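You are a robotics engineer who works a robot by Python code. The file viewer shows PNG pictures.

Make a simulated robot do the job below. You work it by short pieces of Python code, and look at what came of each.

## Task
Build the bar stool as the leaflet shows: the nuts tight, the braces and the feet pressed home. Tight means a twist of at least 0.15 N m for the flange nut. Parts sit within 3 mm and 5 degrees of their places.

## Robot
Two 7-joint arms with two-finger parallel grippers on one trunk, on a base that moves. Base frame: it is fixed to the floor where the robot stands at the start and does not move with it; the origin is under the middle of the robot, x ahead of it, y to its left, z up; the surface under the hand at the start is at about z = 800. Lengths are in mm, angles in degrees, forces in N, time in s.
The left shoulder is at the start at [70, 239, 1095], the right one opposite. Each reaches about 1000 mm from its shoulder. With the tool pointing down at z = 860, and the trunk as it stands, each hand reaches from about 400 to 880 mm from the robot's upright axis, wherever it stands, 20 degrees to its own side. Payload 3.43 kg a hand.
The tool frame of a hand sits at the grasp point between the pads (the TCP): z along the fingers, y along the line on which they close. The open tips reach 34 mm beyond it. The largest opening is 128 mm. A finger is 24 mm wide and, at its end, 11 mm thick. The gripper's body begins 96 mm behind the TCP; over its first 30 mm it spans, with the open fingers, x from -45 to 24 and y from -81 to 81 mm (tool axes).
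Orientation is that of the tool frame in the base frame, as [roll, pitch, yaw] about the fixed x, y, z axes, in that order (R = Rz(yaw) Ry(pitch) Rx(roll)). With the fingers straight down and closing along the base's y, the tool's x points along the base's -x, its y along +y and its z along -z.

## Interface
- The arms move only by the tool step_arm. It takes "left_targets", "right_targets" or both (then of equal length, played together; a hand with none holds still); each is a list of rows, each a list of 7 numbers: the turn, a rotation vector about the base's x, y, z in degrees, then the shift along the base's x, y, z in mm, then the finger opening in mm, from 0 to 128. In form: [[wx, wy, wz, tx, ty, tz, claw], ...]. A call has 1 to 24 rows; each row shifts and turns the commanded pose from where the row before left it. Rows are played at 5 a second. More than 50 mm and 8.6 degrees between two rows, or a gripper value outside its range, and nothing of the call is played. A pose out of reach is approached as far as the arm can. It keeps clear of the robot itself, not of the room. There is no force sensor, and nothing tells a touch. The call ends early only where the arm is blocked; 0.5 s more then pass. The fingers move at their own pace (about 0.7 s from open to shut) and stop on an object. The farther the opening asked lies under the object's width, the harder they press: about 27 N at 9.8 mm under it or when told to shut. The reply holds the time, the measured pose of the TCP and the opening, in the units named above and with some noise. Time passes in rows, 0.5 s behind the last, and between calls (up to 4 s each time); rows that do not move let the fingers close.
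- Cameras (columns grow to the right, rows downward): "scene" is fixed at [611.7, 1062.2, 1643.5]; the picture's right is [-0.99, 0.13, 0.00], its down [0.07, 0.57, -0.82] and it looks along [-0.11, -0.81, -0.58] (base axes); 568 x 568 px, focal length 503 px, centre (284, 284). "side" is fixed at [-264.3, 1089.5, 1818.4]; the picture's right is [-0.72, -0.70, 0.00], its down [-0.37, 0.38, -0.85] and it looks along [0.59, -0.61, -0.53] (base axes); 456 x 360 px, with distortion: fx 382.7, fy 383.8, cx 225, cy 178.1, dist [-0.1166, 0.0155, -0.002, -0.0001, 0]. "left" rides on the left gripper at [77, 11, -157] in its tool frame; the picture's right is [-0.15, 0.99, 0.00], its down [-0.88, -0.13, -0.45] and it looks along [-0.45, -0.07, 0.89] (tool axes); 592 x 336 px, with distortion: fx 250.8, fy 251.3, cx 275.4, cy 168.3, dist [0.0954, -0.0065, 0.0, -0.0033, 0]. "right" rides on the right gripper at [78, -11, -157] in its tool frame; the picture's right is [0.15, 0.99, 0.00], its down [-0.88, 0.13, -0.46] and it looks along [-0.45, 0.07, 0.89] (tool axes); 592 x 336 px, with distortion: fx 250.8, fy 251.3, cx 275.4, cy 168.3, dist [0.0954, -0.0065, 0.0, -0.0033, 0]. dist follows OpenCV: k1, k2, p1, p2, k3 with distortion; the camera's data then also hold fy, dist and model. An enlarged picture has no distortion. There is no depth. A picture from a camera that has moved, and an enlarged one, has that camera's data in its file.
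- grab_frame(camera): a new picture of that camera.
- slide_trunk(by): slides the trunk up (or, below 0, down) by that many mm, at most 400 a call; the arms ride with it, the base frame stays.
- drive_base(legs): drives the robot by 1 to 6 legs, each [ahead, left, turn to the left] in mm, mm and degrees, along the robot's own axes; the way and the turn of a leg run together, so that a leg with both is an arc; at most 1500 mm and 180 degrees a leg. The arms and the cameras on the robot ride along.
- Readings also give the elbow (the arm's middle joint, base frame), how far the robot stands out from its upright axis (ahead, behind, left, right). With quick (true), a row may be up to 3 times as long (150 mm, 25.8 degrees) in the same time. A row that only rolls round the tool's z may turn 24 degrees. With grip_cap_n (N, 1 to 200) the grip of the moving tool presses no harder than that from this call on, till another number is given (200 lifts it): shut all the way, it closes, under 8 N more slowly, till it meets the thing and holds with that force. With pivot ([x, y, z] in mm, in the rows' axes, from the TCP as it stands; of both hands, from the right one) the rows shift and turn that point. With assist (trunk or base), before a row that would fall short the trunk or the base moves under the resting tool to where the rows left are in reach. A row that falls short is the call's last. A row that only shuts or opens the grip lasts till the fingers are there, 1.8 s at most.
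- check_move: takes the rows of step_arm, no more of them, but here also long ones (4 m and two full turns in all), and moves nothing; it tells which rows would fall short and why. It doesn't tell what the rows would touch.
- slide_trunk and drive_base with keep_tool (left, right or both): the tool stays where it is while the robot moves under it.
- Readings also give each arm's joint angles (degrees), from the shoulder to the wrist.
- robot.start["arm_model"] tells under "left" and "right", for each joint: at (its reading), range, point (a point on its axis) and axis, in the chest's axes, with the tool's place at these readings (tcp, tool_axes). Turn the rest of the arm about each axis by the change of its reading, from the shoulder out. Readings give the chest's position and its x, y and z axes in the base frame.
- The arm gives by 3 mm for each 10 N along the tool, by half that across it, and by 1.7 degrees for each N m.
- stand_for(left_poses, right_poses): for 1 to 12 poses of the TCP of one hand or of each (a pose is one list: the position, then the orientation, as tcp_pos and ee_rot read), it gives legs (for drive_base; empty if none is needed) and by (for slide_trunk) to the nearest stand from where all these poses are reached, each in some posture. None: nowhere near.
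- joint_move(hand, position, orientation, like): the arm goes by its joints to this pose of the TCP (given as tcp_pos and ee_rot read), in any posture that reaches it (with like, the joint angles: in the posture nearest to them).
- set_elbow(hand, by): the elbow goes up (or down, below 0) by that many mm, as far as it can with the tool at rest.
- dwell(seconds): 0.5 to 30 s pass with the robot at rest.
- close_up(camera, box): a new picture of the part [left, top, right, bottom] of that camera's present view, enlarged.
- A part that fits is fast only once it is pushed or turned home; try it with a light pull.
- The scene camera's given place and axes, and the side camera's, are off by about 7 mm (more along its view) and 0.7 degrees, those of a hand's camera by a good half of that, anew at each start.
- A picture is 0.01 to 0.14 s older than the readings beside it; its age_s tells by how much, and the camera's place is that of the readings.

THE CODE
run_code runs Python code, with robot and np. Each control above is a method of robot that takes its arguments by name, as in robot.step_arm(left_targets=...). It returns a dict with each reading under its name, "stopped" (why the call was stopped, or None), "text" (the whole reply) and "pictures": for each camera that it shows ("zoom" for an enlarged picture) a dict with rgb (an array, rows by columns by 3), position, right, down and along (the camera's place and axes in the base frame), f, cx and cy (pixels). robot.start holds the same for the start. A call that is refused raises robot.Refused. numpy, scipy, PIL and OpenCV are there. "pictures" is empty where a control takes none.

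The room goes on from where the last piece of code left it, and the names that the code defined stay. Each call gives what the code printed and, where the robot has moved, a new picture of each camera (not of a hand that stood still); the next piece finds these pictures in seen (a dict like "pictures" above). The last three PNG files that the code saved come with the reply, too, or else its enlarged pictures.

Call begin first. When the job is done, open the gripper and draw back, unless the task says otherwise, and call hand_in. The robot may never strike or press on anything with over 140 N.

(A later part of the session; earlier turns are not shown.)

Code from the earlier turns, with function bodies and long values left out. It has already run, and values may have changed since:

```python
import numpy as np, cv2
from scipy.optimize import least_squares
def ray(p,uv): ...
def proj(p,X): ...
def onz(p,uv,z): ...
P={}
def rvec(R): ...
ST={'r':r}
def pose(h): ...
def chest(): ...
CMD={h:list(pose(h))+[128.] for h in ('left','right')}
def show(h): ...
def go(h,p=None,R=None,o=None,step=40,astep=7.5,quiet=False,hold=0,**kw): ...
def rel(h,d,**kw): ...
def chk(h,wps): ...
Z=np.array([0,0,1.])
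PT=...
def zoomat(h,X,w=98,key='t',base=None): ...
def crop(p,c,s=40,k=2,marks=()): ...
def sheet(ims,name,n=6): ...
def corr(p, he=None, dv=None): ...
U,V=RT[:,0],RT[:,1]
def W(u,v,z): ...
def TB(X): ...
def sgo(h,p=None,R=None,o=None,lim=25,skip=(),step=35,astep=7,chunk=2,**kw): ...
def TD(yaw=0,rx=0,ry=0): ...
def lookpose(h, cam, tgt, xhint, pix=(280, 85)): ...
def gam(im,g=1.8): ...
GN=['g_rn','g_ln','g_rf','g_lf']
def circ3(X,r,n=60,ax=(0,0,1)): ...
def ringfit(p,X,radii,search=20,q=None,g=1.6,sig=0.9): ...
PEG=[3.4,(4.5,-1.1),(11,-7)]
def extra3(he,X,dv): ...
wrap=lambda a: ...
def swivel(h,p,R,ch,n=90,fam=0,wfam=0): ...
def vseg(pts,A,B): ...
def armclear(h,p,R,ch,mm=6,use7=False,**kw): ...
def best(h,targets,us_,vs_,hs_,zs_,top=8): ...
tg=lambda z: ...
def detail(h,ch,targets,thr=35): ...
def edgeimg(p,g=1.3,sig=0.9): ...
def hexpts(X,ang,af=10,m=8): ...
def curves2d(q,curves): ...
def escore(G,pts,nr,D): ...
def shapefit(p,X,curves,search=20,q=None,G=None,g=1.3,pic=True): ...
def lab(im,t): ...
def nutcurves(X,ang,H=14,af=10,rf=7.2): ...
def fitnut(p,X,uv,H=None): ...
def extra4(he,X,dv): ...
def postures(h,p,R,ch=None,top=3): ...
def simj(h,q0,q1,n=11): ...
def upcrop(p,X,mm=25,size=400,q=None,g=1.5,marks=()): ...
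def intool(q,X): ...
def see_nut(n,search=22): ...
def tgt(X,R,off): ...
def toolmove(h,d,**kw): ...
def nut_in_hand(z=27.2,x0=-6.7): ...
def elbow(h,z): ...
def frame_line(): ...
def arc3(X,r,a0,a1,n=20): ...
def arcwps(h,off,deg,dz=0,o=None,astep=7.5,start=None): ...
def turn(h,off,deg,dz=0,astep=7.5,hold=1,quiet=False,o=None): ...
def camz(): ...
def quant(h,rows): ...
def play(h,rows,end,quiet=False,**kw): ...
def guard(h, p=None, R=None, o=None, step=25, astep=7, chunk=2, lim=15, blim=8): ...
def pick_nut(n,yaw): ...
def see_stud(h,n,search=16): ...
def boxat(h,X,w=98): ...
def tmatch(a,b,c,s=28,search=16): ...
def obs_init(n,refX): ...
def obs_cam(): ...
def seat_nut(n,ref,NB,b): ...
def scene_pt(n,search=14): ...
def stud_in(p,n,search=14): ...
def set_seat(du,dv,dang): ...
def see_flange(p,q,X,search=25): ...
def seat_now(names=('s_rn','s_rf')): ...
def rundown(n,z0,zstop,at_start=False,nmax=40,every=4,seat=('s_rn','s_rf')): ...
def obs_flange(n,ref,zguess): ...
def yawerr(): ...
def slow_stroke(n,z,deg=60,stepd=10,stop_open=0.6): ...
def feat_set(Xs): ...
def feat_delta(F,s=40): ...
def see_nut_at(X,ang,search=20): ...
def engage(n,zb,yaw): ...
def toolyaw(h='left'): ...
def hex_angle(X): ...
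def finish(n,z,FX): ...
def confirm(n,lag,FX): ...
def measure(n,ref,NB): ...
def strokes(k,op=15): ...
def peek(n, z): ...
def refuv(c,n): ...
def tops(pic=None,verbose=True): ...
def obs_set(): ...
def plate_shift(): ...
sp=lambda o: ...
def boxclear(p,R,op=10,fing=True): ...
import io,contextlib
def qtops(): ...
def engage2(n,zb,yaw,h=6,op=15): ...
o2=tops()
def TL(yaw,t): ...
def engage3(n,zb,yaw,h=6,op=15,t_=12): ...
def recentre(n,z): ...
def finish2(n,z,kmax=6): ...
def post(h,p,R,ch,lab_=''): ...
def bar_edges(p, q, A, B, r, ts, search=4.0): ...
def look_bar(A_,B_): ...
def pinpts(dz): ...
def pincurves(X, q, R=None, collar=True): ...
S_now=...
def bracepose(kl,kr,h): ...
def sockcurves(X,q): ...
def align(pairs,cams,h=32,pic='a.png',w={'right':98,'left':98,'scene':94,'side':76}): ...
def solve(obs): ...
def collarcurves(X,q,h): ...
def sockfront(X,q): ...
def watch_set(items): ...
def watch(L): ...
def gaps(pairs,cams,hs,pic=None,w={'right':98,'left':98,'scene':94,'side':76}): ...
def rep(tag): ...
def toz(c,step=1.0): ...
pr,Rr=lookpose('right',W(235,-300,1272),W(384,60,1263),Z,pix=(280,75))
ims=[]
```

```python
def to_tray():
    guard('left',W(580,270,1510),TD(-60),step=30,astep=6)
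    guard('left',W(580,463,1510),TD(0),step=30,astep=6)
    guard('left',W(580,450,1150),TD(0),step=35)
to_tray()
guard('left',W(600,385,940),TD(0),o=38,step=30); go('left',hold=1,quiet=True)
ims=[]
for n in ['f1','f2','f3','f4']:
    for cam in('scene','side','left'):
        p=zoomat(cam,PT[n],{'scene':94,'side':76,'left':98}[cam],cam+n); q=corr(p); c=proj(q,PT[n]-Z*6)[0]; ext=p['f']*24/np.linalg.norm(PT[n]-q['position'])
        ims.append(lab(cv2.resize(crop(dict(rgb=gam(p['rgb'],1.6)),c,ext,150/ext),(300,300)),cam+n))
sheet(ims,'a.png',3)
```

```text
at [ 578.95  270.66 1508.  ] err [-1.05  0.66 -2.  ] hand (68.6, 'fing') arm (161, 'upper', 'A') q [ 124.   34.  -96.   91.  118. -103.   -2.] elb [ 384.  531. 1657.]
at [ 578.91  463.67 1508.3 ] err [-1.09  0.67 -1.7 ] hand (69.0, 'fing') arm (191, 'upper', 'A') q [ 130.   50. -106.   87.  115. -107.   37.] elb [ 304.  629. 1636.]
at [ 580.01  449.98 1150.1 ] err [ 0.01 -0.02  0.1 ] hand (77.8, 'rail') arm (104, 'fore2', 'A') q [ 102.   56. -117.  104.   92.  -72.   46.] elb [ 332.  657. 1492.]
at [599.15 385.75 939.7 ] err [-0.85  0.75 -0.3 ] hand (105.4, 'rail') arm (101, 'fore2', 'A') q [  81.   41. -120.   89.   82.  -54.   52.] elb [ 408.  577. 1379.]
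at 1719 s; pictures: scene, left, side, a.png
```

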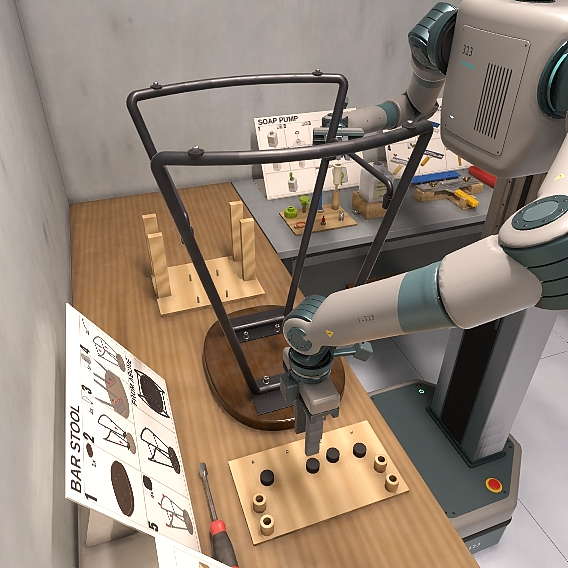

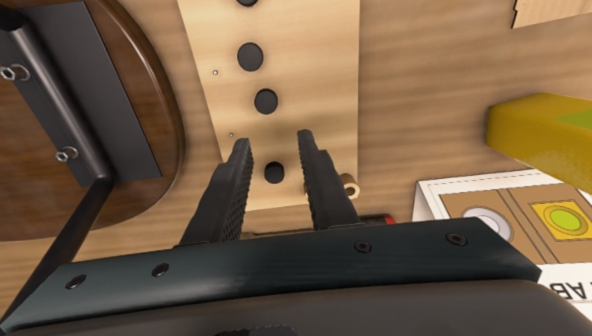

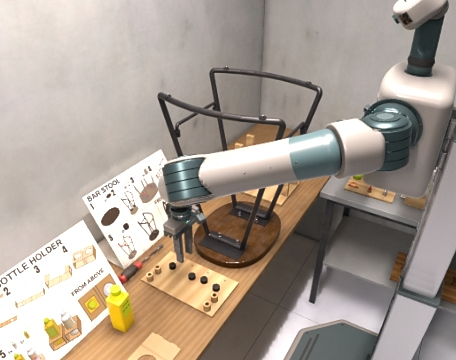

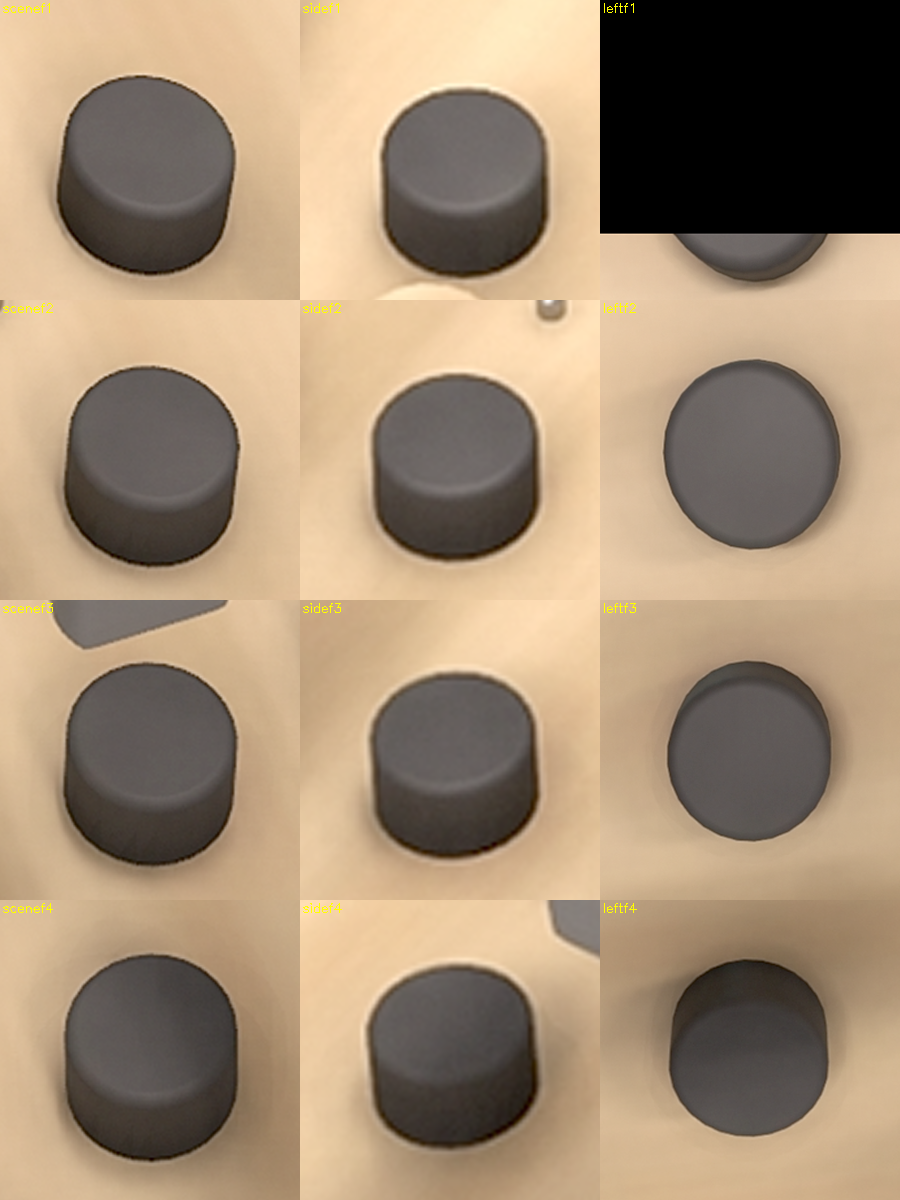

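```python
def capsil(B,q,r,H,a=None):
    a=Z if a is None else a; e1=np.cross(a,[1,0,0.3]); e1/=np.linalg.norm(e1); e2=np.cross(a,e1); th=np.linspace(0,2*np.pi,90)[:,None]; c=np.cos(th)*e1+np.sin(th)*e2
    pts=np.vstack([B+r*c,B+a*(H-1.5)+r*c,B+a*(H-0.45)+(r-0.45)*c,B+a*H+(r-1.5)*c]); return cv2.convexHull(proj(q,pts).astype(np.float32))
def contour(p,c):
    g=cv2.GaussianBlur(p['rgb'][:,:,0].astype(np.float32),(0,0),0.8); g=cv2.resize(g,None,fx=4,fy=4,interpolation=cv2.INTER_CUBIC)
    m=(g<105).astype(np.uint8); n,l=cv2.connectedComponents(m); m=(l==l[int(c[1]*4),int(c[0]*4)]).astype(np.uint8)
    k=max(cv2.findContours(m,cv2.RETR_EXTERNAL,cv2.CHAIN_APPROX_NONE)[0],key=len)[:,0].astype(float); return (k[::12]+0.5)/4-0.5
FT={}
for n in ['f1','f2','f3','f4']:
    obs=[]
    for cam in('scene','side','left'):
        if (cam,n)==('left','f1'): continue
        p=P[cam+n]; q=corr(p); obs.append((q,contour(p,proj(q,PT[n]-Z*4)[0]),np.linalg.norm(PT[n]-q['position'])/p['f'],1 if cam!='left' else 0.3))
    def f(x): return np.concatenate([[w*s*cv2.pointPolygonTest(h_,(float(a),float(b)),True) for a,b in k] for q,k,s,w in obs for h_ in [capsil(x[:3],q,x[3],x[4])]])
    s=least_squares(f,np.r_[PT[n][:2],808,13.5,16],diff_step=None,x_scale=1,loss='soft_l1',f_scale=0.2,jac=lambda x:np.array([(f(x+d)-f(x-d))/0.1 for d in np.eye(5)*0.05]).T)
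    FT[n]=s.x[:3]; print(n,TB(s.x[:3]),s.x[3:],np.std(s.fun))
```

```text
f1 [481.54 376.09 807.27] [12.9  14.47] 0.19835398604472795
f2 [536.04 369.22 807.74] [12.95 14.47] 0.28836760213709045
f3 [581.62 377.6  807.38] [13.03 14.86] 0.27286520619474386
f4 [670.92 372.85 807.34] [13.44 14.16] 0.7149897339104604
at 1719 s; pictures: none, as the robot has not moved
```

```python
CH=14.7
def capcurves(B,q,a=None,sides=True):
    a=Z if a is None else a; d=B-q['position']; n=np.cross(a,d); n/=np.linalg.norm(n); f=np.cross(n,a); f*=-np.sign(f@d); th=np.radians(np.linspace(-88,88,24))[:,None]
    up=(q['position']-B)@a>CH
    C=[B+13*(np.cos(th)*f+np.sin(th)*n)]
    if up: C.append(B+a*(CH-0.7)+12.7*(-np.cos(th)*f+np.sin(th)*n))
    if sides: C+=[np.linspace(B+s*n*13+a,B+s*n*13+a*(CH-2),6) for s in(1,-1)]
    return C
def see_cap(B,search=16):
    p=zoomat('left',B+Z*7,98,'t'); q=corr(p); c,s_,im=shapefit(p,B,capcurves(B,q),search,q,g=1.5); Y=onz(q,c,B[2]); t=intool(q,Y); print('cap at',TB(Y),'in tool',t,round(s_,2)); return t,im
def pickcap(n,yaw=0):
    B=FT[n]*[1,1,0]+Z*807.4; R=TD(yaw)
    guard('left',B+Z*(37+28),R,o=38,step=25); go('left',hold=1,quiet=True)
    t,im=see_cap(B); rel('left',(R@t)*[1,1,0],step=3,hold=1,quiet=True)
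    rel('left',-Z*(t[2]-37.2),step=7,hold=2,quiet=True)
    t,im2=see_cap(B,10); d=R@(t-[0,0,37.2])
    if np.abs(d).max()>0.8: rel('left',d*0.7,step=2,hold=2,quiet=True); t,im2=see_cap(B,10)
    go('left',o=0,hold=3,quiet=True); print('opening',ST['r']['left_opening'])
    rel('left',Z*8,step=4,quiet=True); rel('left',Z*60,step=20,hold=1,quiet=True); print('opening',ST['r']['left_opening'])
    return t,[im,im2]
tcap,ims=pickcap('f4')
p=zoomat('left',CMD['left'][0]-Z*30,98,'t'); sheet(ims+[cv2.resize(gam(p['rgb'],1.6),(352,200))[:,76:276]],'a.png',3)
```

```text
at [670.23 373.18 871.  ] err [-0.69  0.34 -1.4 ] hand (78.7, 'rail') arm (105, 'fore2', 'A') q [  72.   29. -116.   62.   91.  -52.   36.] elb [ 435.  504. 1317.]
cap at [671.3  372.29 807.4 ] in tool [-0.6  -0.36 63.55] 5.32
cap at [671.13 372.01 807.4 ] in tool [ 0.67 -0.32 36.84] 4.21
opening 25.0
opening 25.0
at 1726 s; pictures: scene, left, side, a.png
```

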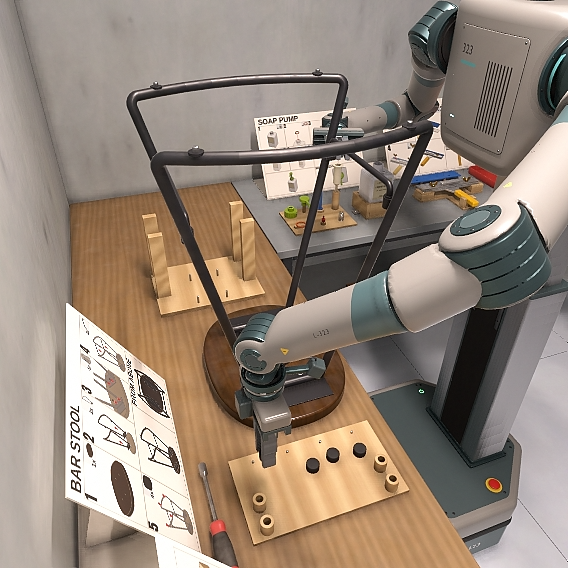

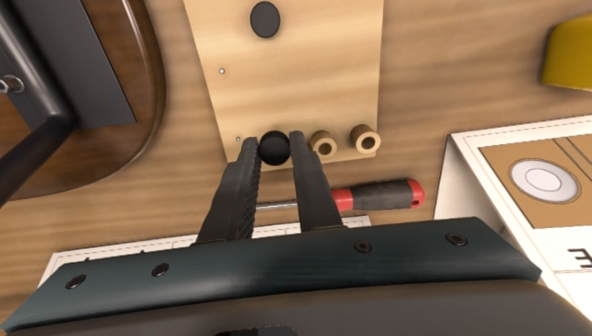

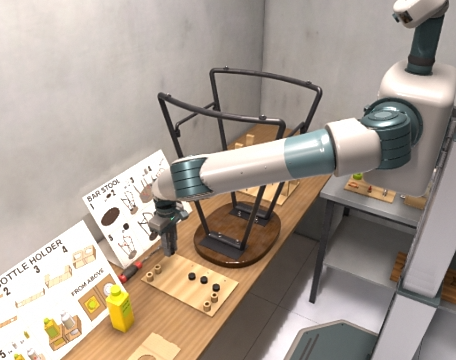

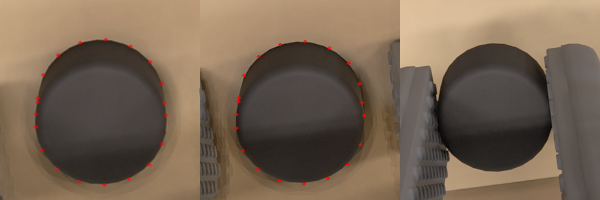

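```python
pr,Rr=lookpose('right',W(290,-345,1412),W(600,120,1414),Z,pix=(280,75))
print(TB(pr)); r=chk('right',[(pr,Rr,None)])
sgo('right',pr,Rr,lim=30,step=25,astep=6)
G_now={n:o2[n].copy() for n in GN}; G_now['g_rn']=G_now['g_rn']+V*0.9
guard('left',W(620,450,1150),TD(0),step=35)
guard('left',W(620,450,1510),TD(0),step=35)
guard('left',G_now['g_lf']+Z*(37+70),TD(-75),step=30,astep=6); go('left',hold=2,quiet=True)
B=CMD['left'][0]-Z*37
ims=[]
for cam in('right','scene','side'):
    p=zoomat(cam,B,{'scene':94,'side':76,'right':98}[cam],'t'); q=corr(p); c=proj(q,B+Z*5)[0]; ext=p['f']*30/np.linalg.norm(B-q['position'])
    ims.append(lab(cv2.resize(crop(dict(rgb=gam(p['rgb'],1.9)),c,ext,200/ext),(400,400)),cam))
sheet(ims,'a.png',3)
```

```text
[ 386.46 -210.47 1353.26]
every row is in reach
right pos [ 424.2 -120.2 1353.5] err [ 0.71 -0.58  0.24] roterr [-0.4  -0.12  0.22] open 9.3 q [-39.   54.9  36.1 139.7 -34.3  33.9 -73.9] elb [  65.5 -521.4 1257.4] chestz 1450.1
   table [ 387.03 -211.19 1353.5 ] min clear (72, 'f2', 'B') now [(76, 'f2', 'B'), (82, 'f1', 'B')]
at [ 620.82  449.53 1148.  ] err [ 0.82 -0.47 -2.  ] hand (74.6, 'rail') arm (103, 'fore2', 'A') q [ 100.   52. -116.   96.   95.  -72.   42.] elb [ 358.  637. 1491.]
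at [ 619.11  450.12 1507.6 ] err [-0.89  0.12 -2.4 ] hand (74.4, 'rail') arm (105, 'wrist', 'A') q [ 127.   45. -106.   80.  114. -106.   34.] elb [ 334.  601. 1640.]
at [ 722.79  256.95 1520.  ] err [-1.18 -0.61 -1.19] hand (68.5, 'fing') arm (142, 'upper', 'A') q [ 118.   17.  -97.   51.  110. -108.  -40.] elb [ 443.  414. 1645.]
at 1750 s; pictures: scene, right, left, side, a.png
```

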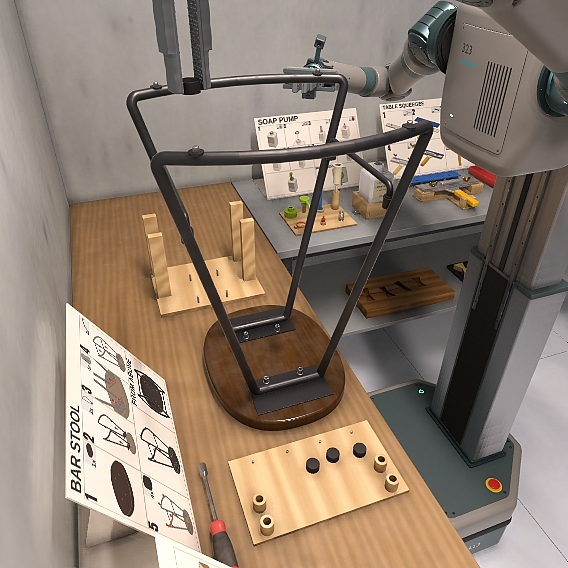

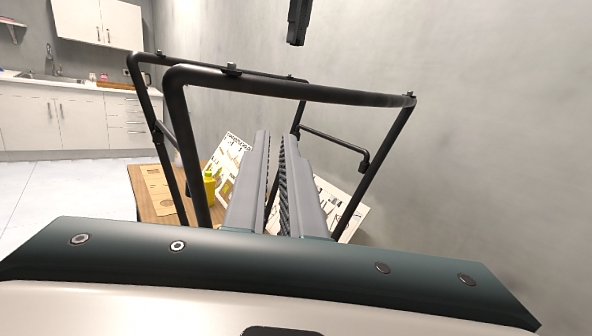

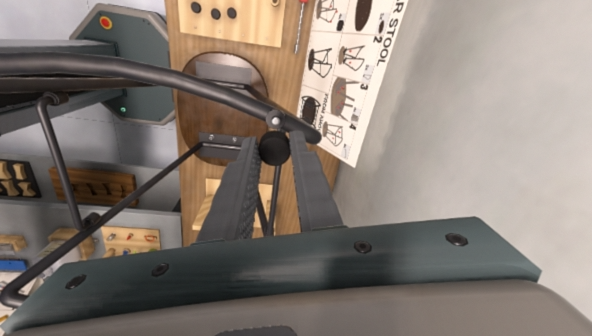

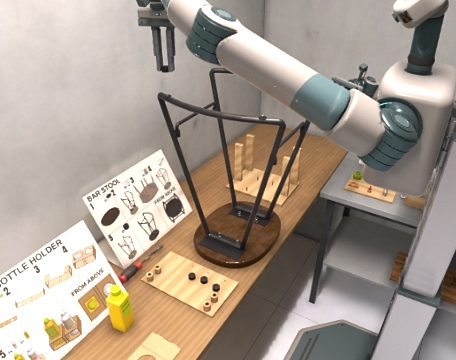

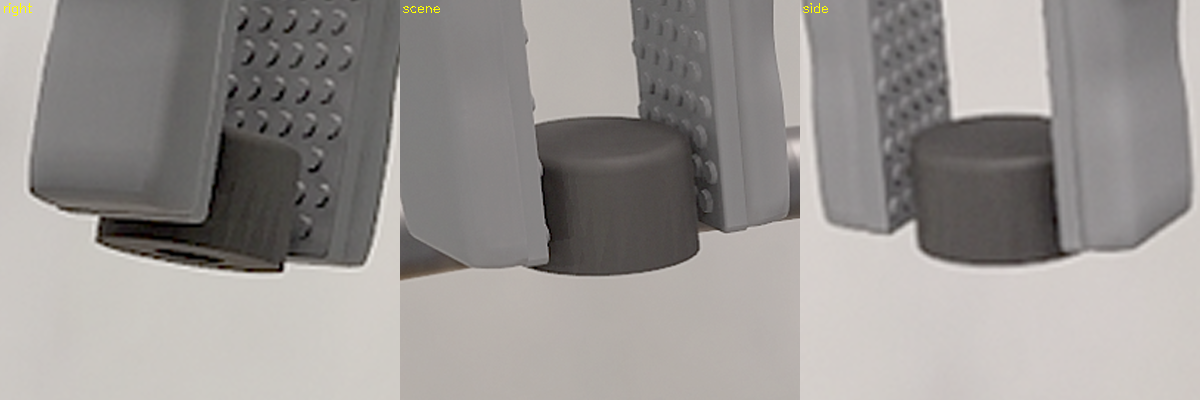

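```python
def pegcurves(T_,q):
    d=T_-q['position']; n=np.cross(Z,d); n/=np.linalg.norm(n); f=np.cross(n,Z); f*=-np.sign(f@d); th=np.radians(np.linspace(-88,88,14))[:,None]
    C=[np.linspace(T_+s*n*4.5-Z*1.2,T_+s*n*4.5-Z*6.3,10) for s in(1,-1)]
    C.append(T_-Z*7+11*(np.cos(th)*f+np.sin(th)*n)); C.append(T_-Z*7+4.5*(np.cos(th)*f+np.sin(th)*n)[::2])
    for s in(1,-1): C.append(T_-Z*7+11*(-np.cos(th[:4])*f+s*np.sin(th[:4])*n))
    return C
def capcurves2(B,q,R):
    a=Z; d=B-q['position']; n=np.cross(a,d); n/=np.linalg.norm(n); f=np.cross(n,a); f*=-np.sign(f@d); th=np.radians(np.linspace(-88,88,24))[:,None]
    C=[B+13*(np.cos(th)*f+np.sin(th)*n)]
    for s in(1,-1):
        E=B+s*n*13+a*7; vis=True
        if R is not None:
            pts=(E-(d/np.linalg.norm(d))*np.linspace(0,50,50)[:,None]-B)@R; vis=not np.any((np.abs(pts[:,0])<12.5)&(np.abs(pts[:,1])>12.2)&(np.abs(pts[:,1])<25)&(pts[:,2]<-2))
        C.append(np.linspace(B+s*n*13+a*0.5,B+s*n*13+a*(CH-2.5 if vis else 2.3),12 if vis else 5))
    return C
ZW={'right':98,'left':98,'scene':94,'side':76}
def capalign(n,h,cams=('right','scene','side'),pic='a.png',held=True,search=8,fixpeg=None):
    T_=G_now[n]; ims=[]; obs=[]; B=T_+Z*h; shifts={}
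    for cam in cams:
        p=zoomat(cam,T_,ZW[cam],'t'); q=corr(p); G=edgeimg(p,1.7); sc=p['f']/np.linalg.norm(T_-q['position'])
        if fixpeg is None: cs,s1,_=shapefit(p,T_,pegcurves(T_,q),round(3.5*sc),q,G,pic=False); dsh=cs-proj(q,T_)[0]
        else: dsh=fixpeg[cam]; s1=0
        shifts[cam]=dsh; q['cx']+=dsh[0]; q['cy']+=dsh[1]
        cc=capcurves2(B,q,CMD['left'][1] if held else None); cp,s2,_=shapefit(p,B,cc,round(3.2*sc),q,G,pic=False); dp=cp-proj(q,B)[0]
        o,r_=ray(q,cp); nn=np.cross(r_,Z); nn/=np.linalg.norm(nn); hz=r_*[1,1,0]; Y=o+r_*((T_-o)@hz)/(r_@hz)
        obs.append((cam,nn,(Y-T_)@nn,(Y-T_)[2])); print('  ',cam,'across',np.round(TB(nn)[:2],2),'off %.2f'%((Y-T_)@nn),'height %.1f'%((Y-T_)[2]),'shift mm',np.round(dsh/sc,1),np.round([s1,s2],1))
        mk=[(e,0.01,(255,0,0)) for e in curves2d(q,pegcurves(T_,q))[0][::3]]+[(e+dp,0.01,(0,255,0)) for e in curves2d(q,cc)[0][::3]]
        ext=sc*26; ims.append(lab(cv2.resize(crop(dict(rgb=gam(p['rgb'],1.7)),proj(q,T_)[0],ext,200/ext,mk),(400,400)),cam+' '+n))
    if pic: sheet(ims,pic,3)
    return obs,shifts,ims
n='g_lf'
guard('left',G_now[n]+Z*(37+20),TD(-75),step=15); go('left',G_now[n]+Z*(37+5.5),step=5,hold=2,quiet=True)
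ob,shf,_=capalign(n,4.5); d=solve(ob)
```

```text
at [ 722.71  256.15 1469.9 ] err [-1.26 -1.41 -1.29] hand (19.2, 'fing') arm (141, 'upper', 'A') q [ 115.   21.  -97.   59.  109. -103.  -36.] elb [ 448.  438. 1622.]
   right across [ 0.81 -0.58] off -0.34 height 4.9 shift mm [0.1 0.1] [7.3 7.6]
   scene across [-0.99  0.17] off -0.17 height 4.6 shift mm [-0.3 -0.2] [4.  4.7]
   side across [-0.76 -0.65] off -0.50 height 4.6 shift mm [ 0.1 -1.3] [4.  4.8]
offset [0.17 0.66 0.  ] res [ 0.09  0.11 -0.05]
at 1753 s; pictures: scene, left, side, a.png
```

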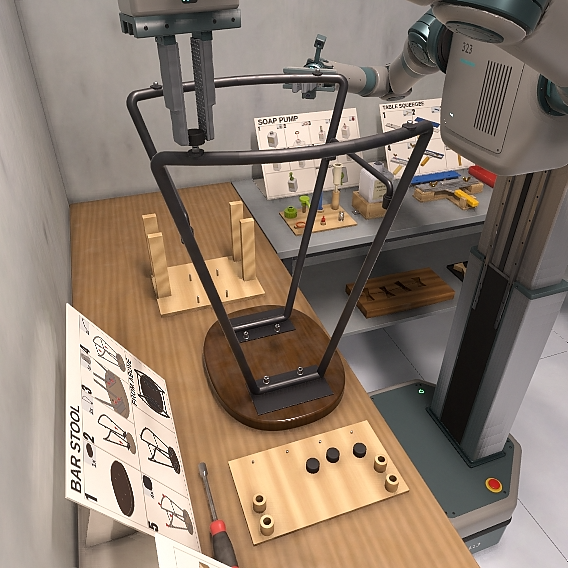

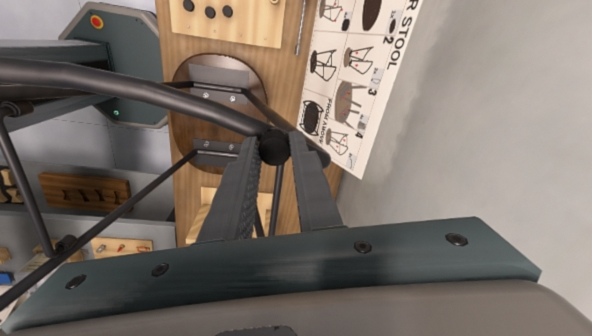

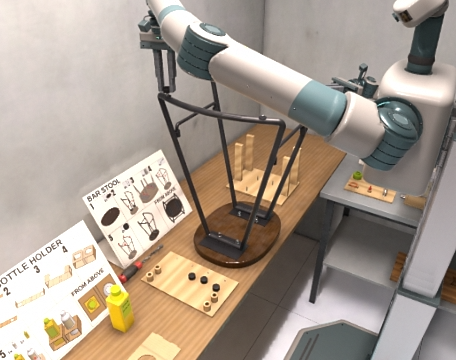

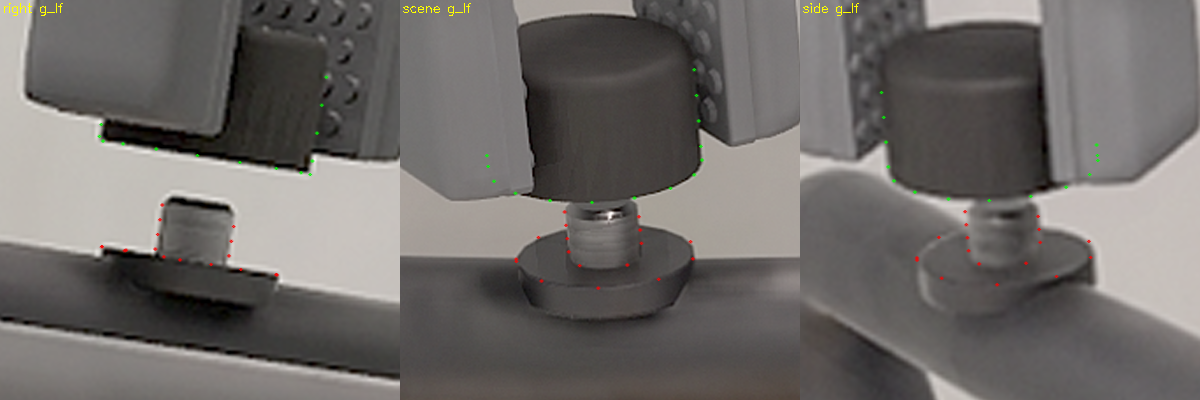

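```python
WL=watch_set([('scene',G_now['g_ln']),('scene',G_now['g_rf']),('scene',G_now['g_rn'])])
rel('left',-d*0.7-Z*3,step=1.5,hold=2,quiet=True)
ob,_,_=capalign(n,1.7,fixpeg=shf,pic=None); d=solve(ob); h=np.mean([o[3] for o in ob]); ZC=CMD['left'][0][2]-(h+7); IM=[]
assert np.linalg.norm(d)<1.2
if np.linalg.norm(d)>0.45: rel('left',-d*0.6,quiet=True)
def capstep(c,hexp,step=0.8):
    rel('left',Z*(ZC+c-CMD['left'][0][2]),step=step,hold=2,quiet=True)
    with contextlib.redirect_stdout(io.StringIO()): ob,_,ims=capalign(n,hexp-7,fixpeg=shf,pic=None); d=solve(ob)
    wv=watch(WL); g=np.array([o[3]+7 for o in ob]); print('cmd',c,'gap',np.round(g,1),'off',TB(d)[:2],'tcp',round(pose('left')[0][2]-ZC,1),'stool',wv); return g,wv,ims
for c in (6,4,2,0.5):
    g,wv,ims=capstep(c,c+0.5); IM+=ims
    if np.median(g)>c+1.8 or np.abs(wv).max()>0.6: break
sheet([cv2.resize(i,(300,300)) for i in IM],'a.png',3)
```

```text
right across [ 0.81 -0.58] off 0.05 height 2.0 shift mm [0.1 0.1] [0.  7.5]
   scene across [-0.99  0.17] off -0.21 height 1.7 shift mm [-0.3 -0.2] [0.  4.7]
   side across [-0.76 -0.65] off 0.11 height 1.8 shift mm [ 0.1 -1.3] [0.  3.9]
offset [ 0.06 -0.16  0.  ] res [ 0.1   0.12 -0.06]
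cmd 6 gap [6.4 6.  6.1] off [-0.23  0.42] tcp 5.6 stool [ 0.    0.    0.11 -0.02 -0.14  0.09]
cmd 4 gap [4.1 3.7 3.2] off [1.19 3.18] tcp 2.9 stool [ 0.    0.    0.07 -0.01 -0.05  0.03]
cmd 2 gap [1.8 1.3 0.3] off [1.48 3.39] tcp 1.5 stool [ 0.    0.    0.01 -0.   -0.06  0.04]
cmd 0.5 gap [-0.5  0.  -0.7] off [1.09 3.77] tcp -1.3 stool [ 0.    0.01  0.08 -0.01  0.06 -0.03]
at 1758 s; pictures: scene, left, side, a.png
```

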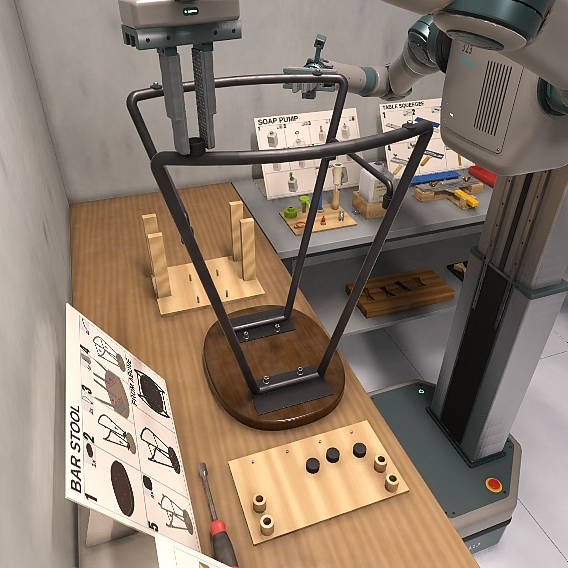

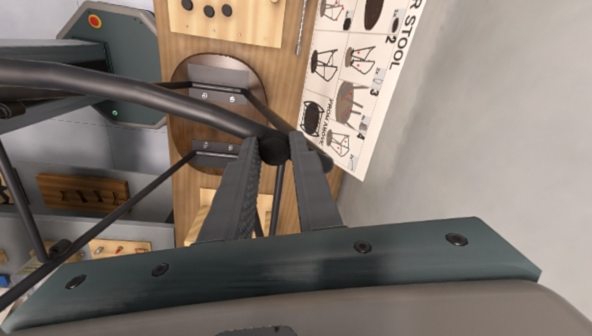

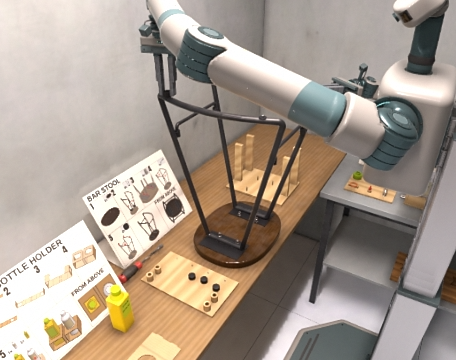

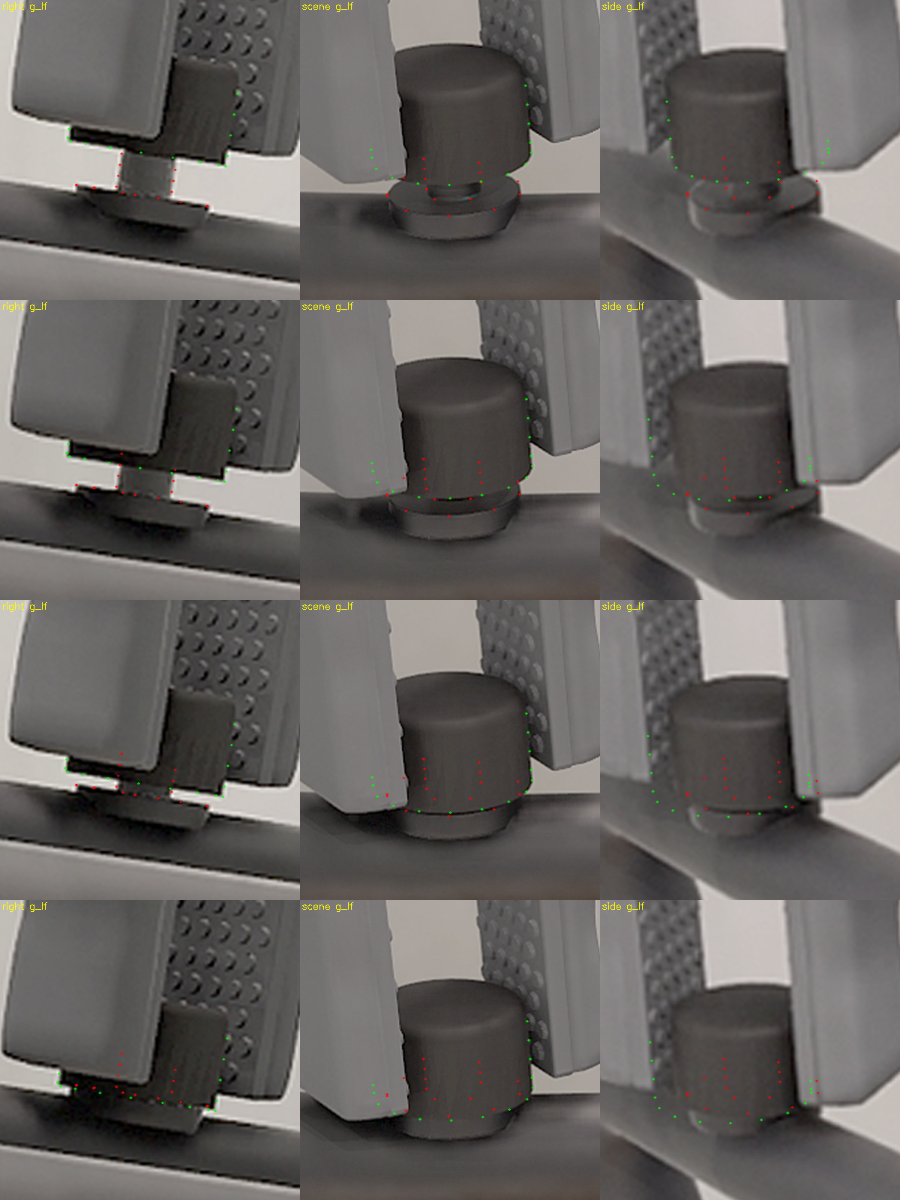

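```python
IM=[]
for c in (-2,-4,-5.5,-7):
    g,wv,ims=capstep(c,0.2)
    if np.abs(wv).max()>0.6: break
IM+=ims
for c in (-1,0.7,1.5,2.3):
    g,wv,ims=capstep(c,0.5)
    if g[0]>1.0: break
IM+=ims
sheet([cv2.resize(i,(300,300)) for i in IM],'a.png',3)
```

```text
cmd -2 gap [-1.5 -3.1 -0.7] off [1.01 3.71] tcp -1.3 stool [ 0.01  0.01  0.08 -0.01 -0.22  0.03]
cmd -4 gap [-1.6 -3.1 -0.7] off [1.06 3.79] tcp -1.4 stool [ 0.    0.01  0.11 -0.    0.24  0.01]
cmd -5.5 gap [-1.6 -3.  -0.7] off [1.04 3.8 ] tcp -1.4 stool [ 0.    0.01  0.08  0.    0.38 -0.08]
cmd -7 gap [-1.7 -3.  -0.7] off [1.36 2.94] tcp -1.5 stool [ 0.01  0.01  0.    0.    0.12 -0.28]
cmd -1 gap [-1.8  0.1 -0.7] off [1.38 2.82] tcp -1.5 stool [ 0.01  0.    0.11 -0.    0.45 -0.11]
cmd 0.7 gap [-0.3 -0.  -0.7] off [0.84 4.04] tcp -1.5 stool [ 0.01 -0.    0.09  0.    0.31 -0.04]
cmd 1.5 gap [-0.2 -0.  -0.7] off [0.82 4.27] tcp -1.5 stool [ 0.01 -0.    0.09  0.    0.15 -0.05]
cmd 2.3 gap [-0.3 -0.  -0.7] off [0.81 4.1 ] tcp -1.5 stool [ 0.01 -0.    0.05  0.    0.08 -0.02]
at 1767 s; pictures: scene, side, a.png
```

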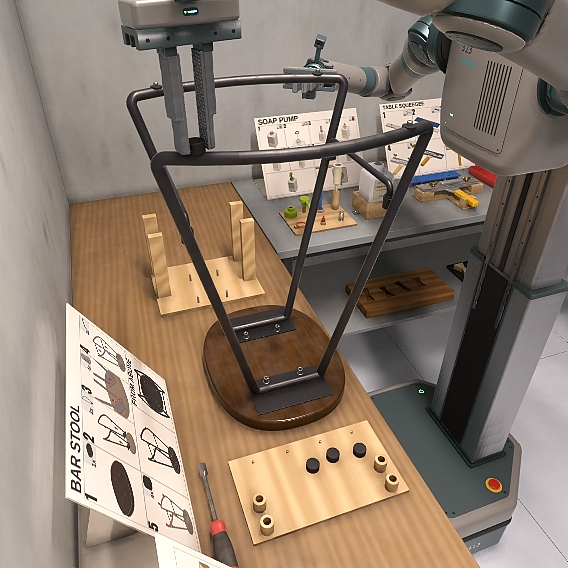

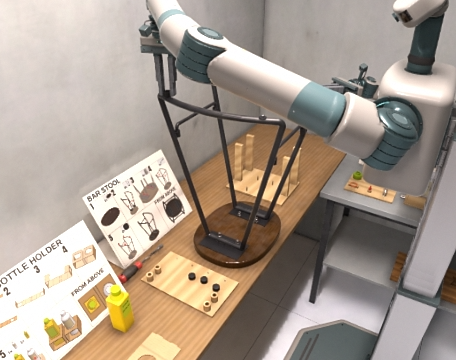

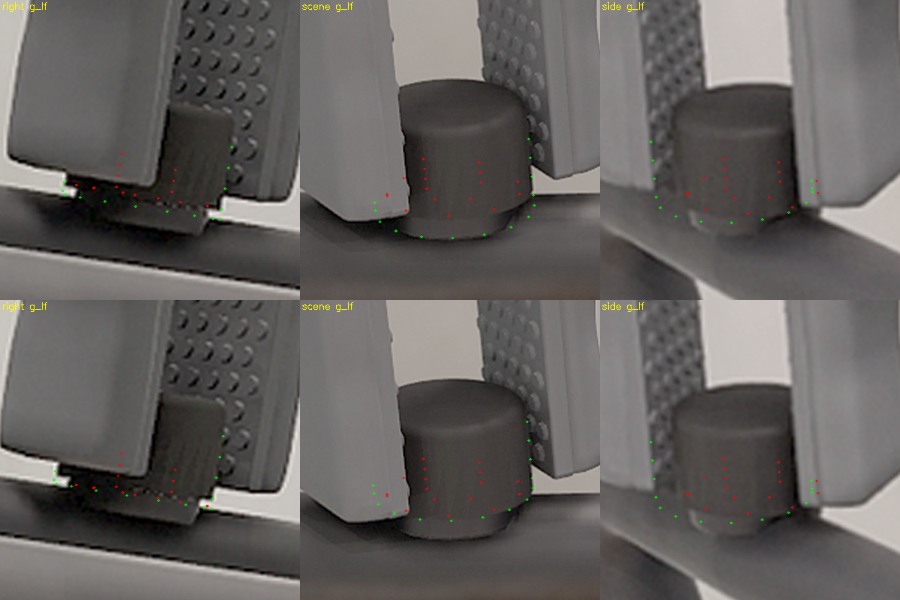

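```python
IM=[]
g,wv,ims=capstep(3.1,0.5); IM+=ims
g,wv,ims=capstep(-7.5,0.5,1.2)
g,wv,ims=capstep(0.3,0.5,1.2)
go('left',o=40,hold=2,quiet=True); rel('left',Z*30,step=10,hold=1,quiet=True)
ob,_,ims=capalign(n,-7,fixpeg=shf,pic=None,held=False); IM+=ims; print(watch(WL))
sheet([cv2.resize(i,(400,400)) for i in IM],'a.png',3)
```

```text
cmd 3.1 gap [-0.4 -0.  -0.7] off [0.89 4.12] tcp -1.5 stool [ 0.01 -0.    0.02  0.01 -0.01  0.03]
cmd -7.5 gap [-0.4  0.1 -0.7] off [1.31 3.14] tcp -1.5 stool [ 0.01  0.   -0.    0.01  0.48 -0.04]
cmd 0.3 gap [-2.1  0.1 -0.7] off [1.  3.6] tcp -1.5 stool [0.01 0.   0.08 0.   0.   0.02]
   right across [ 0.81 -0.58] off -0.86 height -7.9 shift mm [0.1 0.1] [0. 7.]
   scene across [-0.99  0.17] off 0.06 height -6.8 shift mm [-0.3 -0.2] [0.  5.4]
   side across [-0.76 -0.65] off 0.21 height -6.9 shift mm [ 0.1 -1.3] [0.  5.4]
[ 0.01 -0.   -0.16  0.13  0.12 -0.01]
at 1774 s; pictures: scene, left, side, a.png
```

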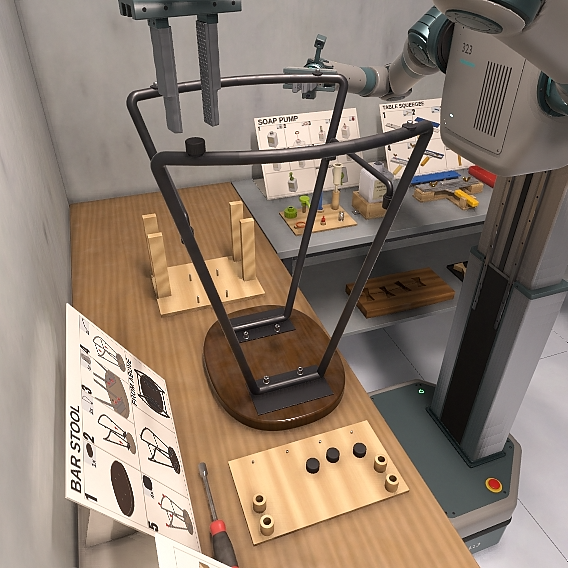

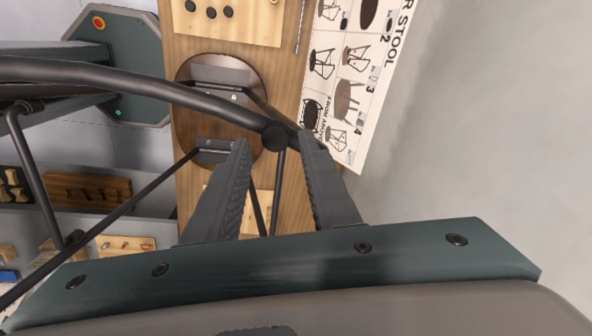

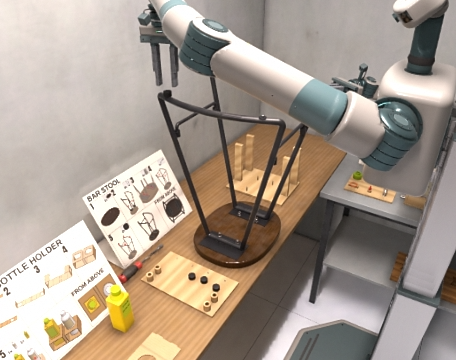

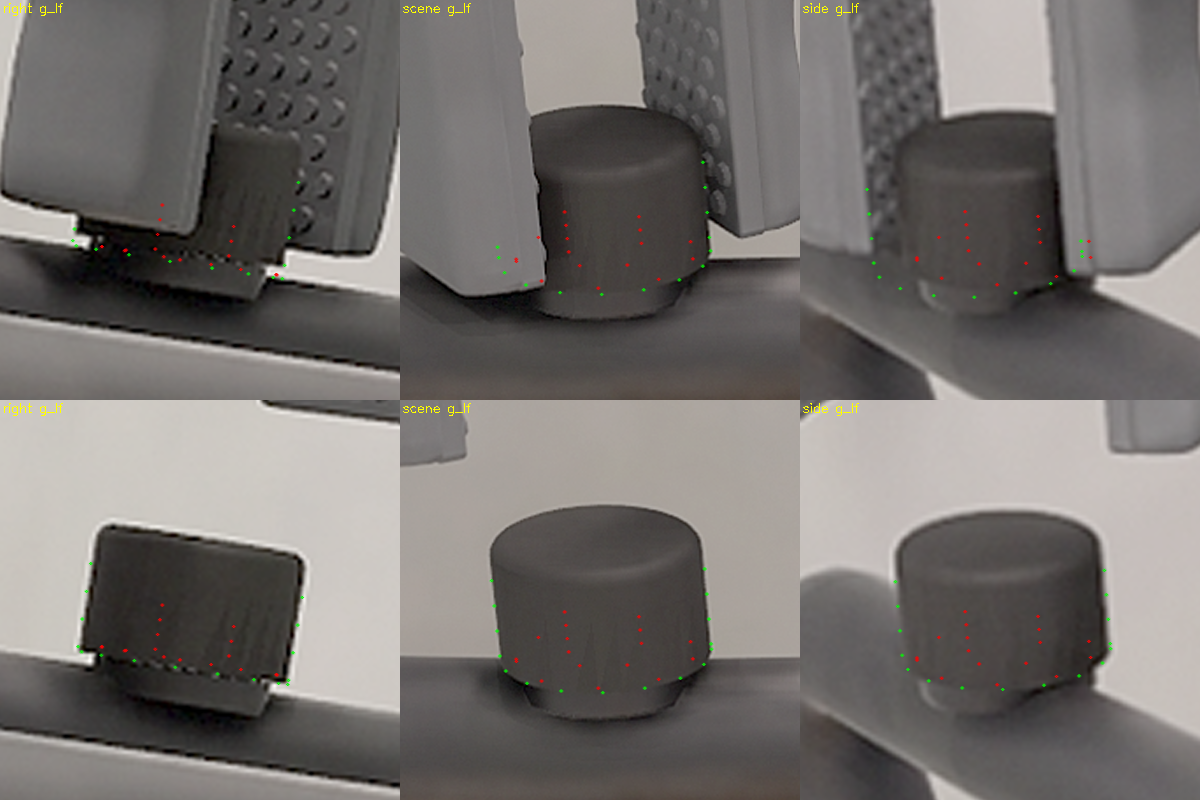

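```python
for y in(-60,-75,-90): post('left',G_now['g_ln']+Z*40,TD(y),chest(),'ln %d'%y)
guard('left',G_now['g_lf']+Z*(37+60),TD(-75),step=25)
guard('left',W(620,450,1510),TD(0),step=30,astep=6)
guard('left',W(600,450,1150),TD(0),step=35)
tcap,ims=pickcap('f3')
guard('left',W(580,450,1150),TD(0),step=35)
guard('left',W(560,450,1510),TD(0),step=35)
n='g_ln'
r=chk('left',[(G_now[n]+Z*(37+50),TD(-75),None),(G_now[n]+Z*(37-16),TD(-75),None)])
sheet(ims,'a.png',2)
```

```text
ln -60 wf 0 m 17 [ 122.   43.  -85.  127.  -55.   97. -153.] elb [ 356.  586. 1633.] [(138, 'wrist', 'A')]
ln -60 wf 1 m 17 [122.  43. -85. 127. 125. -97.  27.] elb [ 356.  586. 1633.] [(138, 'wrist', 'A')]
ln -75 wf 0 m 9 [ 113.   41.  -73.  127.  -56.  104. -163.] elb [ 384.  579. 1592.] [(138, 'wrist', 'A')]
ln -75 wf 1 m 17 [122.  43. -85. 127. 125. -97.  12.] elb [ 356.  586. 1633.] [(138, 'wrist', 'A')]
ln -90 wf 0 m 15 [ 155.   36. -126.  127.  -44.   72.  156.] elb [ 247.  547. 1771.] [(139, 'wrist', 'A')]
ln -90 wf 1 m 17 [122.  43. -85. 127. 125. -97.  -3.] elb [ 356.  586. 1633.] [(138, 'wrist', 'A')]
at [ 723.25  258.08 1510.  ] err [-0.72  0.52 -1.19] hand (28.0, 'fing') arm (140, 'upper', 'A') q [ 117.   18.  -96.   53.  109. -107.  -39.] elb [ 446.  420. 1638.]
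at [ 618.51  451.08 1509.5 ] err [-1.49  1.08 -0.5 ] hand (61.2, 'fing') arm (154, 'upper', 'A') q [ 127.   45. -105.   79.  113. -106.   34.] elb [ 335.  601. 1640.]
at [ 600.3  450.4 1148.7] err [ 0.3  0.4 -1.3] hand (73.9, 'rail') arm (105, 'fore2', 'A') q [ 101.   54. -116.  100.   94.  -72.   44.] elb [ 345.  648. 1490.]
at [581.7  378.43 870.9 ] err [ 0.08  0.83 -1.5 ] hand (104.8, 'rail') arm (104, 'fore2', 'A') q [  75.   37. -122.   84.   79.  -48.   54.] elb [ 411.  557. 1340.]
cap at [582.73 376.87 807.4 ] in tool [ 0.42 -0.72 64.85] 5.17
cap at [582.43 376.56 807.4 ] in tool [-0.24 -0.02 37.09] 4.29
opening 24.8
opening 24.8
at [ 578.48  450.02 1150.1 ] err [-1.52  0.02  0.1 ] hand (107.3, 'rail') arm (103, 'fore2', 'A') q [ 103.   56. -118.  105.   93.  -72.   46.] elb [ 332.  657. 1493.]
at [ 559.02  450.14 1509.4 ] err [-0.98  0.14 -0.6 ] hand (73.5, 'rail') arm (105, 'wrist', 'A') q [ 133.   51. -107.   91.  117. -106.   40.] elb [ 294.  630. 1638.]
every row is in reach
at 1809 s; pictures: scene, left, side, a.png
```

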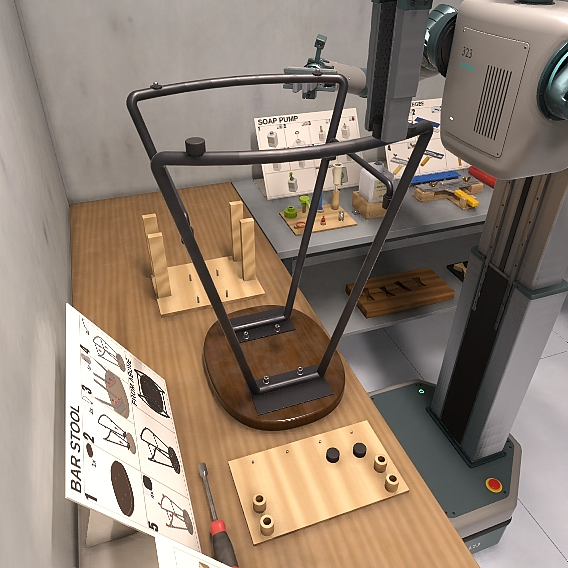

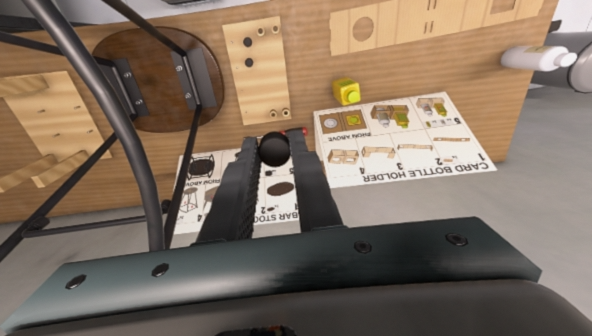

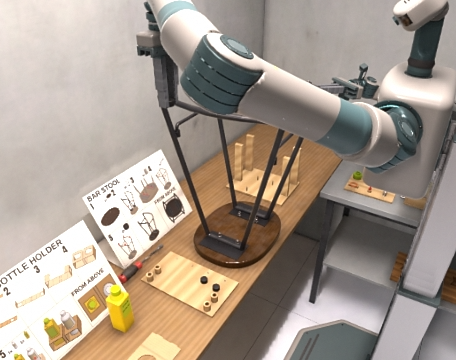

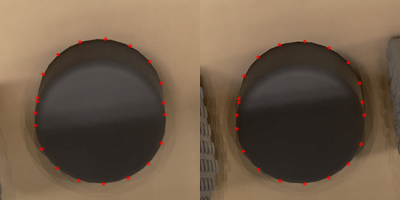

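```python
def own_offset(n):
    T_=G_now[n]; p=zoomat('left',T_,98,'t'); q=corr(p)
    c,s_,im=ringfit(p,T_,PEG,search=14,q=q); Y=onz(q,c,T_[2]); t=intool(q,Y)
    B=q['tp']+q['tR']@np.array([0,0,37.1]); p2=zoomat('left',B+Z*7,98,'t'); q2=corr(p2); c2,s2,im2=shapefit(p2,B,capcurves(B,q2,sides=False),10,q2,g=1.6); Yb=onz(q2,c2,B[2]); tb=intool(q2,Yb)
    d=(q['tR']@(tb-t)); print('peg in tool',t,'cap in tool',tb,'cap-peg',TB(d)); return d,[im,im2]
print(PEG)
guard('left',G_now[n]+Z*(37+55),TD(-105),step=25,astep=6)
go('left',G_now[n]+Z*(37+40),step=10,hold=2,quiet=True)
d0,ims=own_offset(n); sheet(ims,'b.png',2)
go('left',G_now[n]+Z*(37+5.5),step=7,hold=2,quiet=True)
ob,shf,_=capalign(n,4.5); d=solve(ob); show('left')
```

```text
[3.4, (4.5, -1.1), (11, -7)]
at [ 400.52  253.98 1503.3 ] err [ 0.68 -1.31 -2.64] hand (53.9, 'fing') arm (186, 'wrist', 'A') q [ 128.   41.  -84.  120.  131. -101.  -21.] elb [ 341.  576. 1658.]
peg in tool [ 1.4  -0.86 76.44] cap in tool [-0.38 -0.31 37.1 ] cap-peg [ 0.18 -1.84 39.34]
   right across [ 0.98 -0.18] off 0.55 height 4.5 shift mm [ 1.4 -2.3] [5.7 7.9]
   scene across [-0.83  0.56] off -1.39 height 5.1 shift mm [ 0.4 -0.2] [4.9 6. ]
   side across [-0.9  -0.43] off -1.96 height 0.8 shift mm [ 0.4 -1.1] [2.2 1.7]
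offset [1.47 0.64 0.  ] res [0.78 0.53 0.36]
left pos [ 333.4  336.9 1455.7] err [ 0.05 -0.63 -0.74] roterr [-0.1  0.1 -0.1] open 24.8 q [124.   42.6 -85.9 126.1 126.4 -96.1 -18.8] elb [ 212.7  649.8 1637.4] chestz 1444.9
at 1821 s; pictures: scene, left, side, b.png, a.png
```

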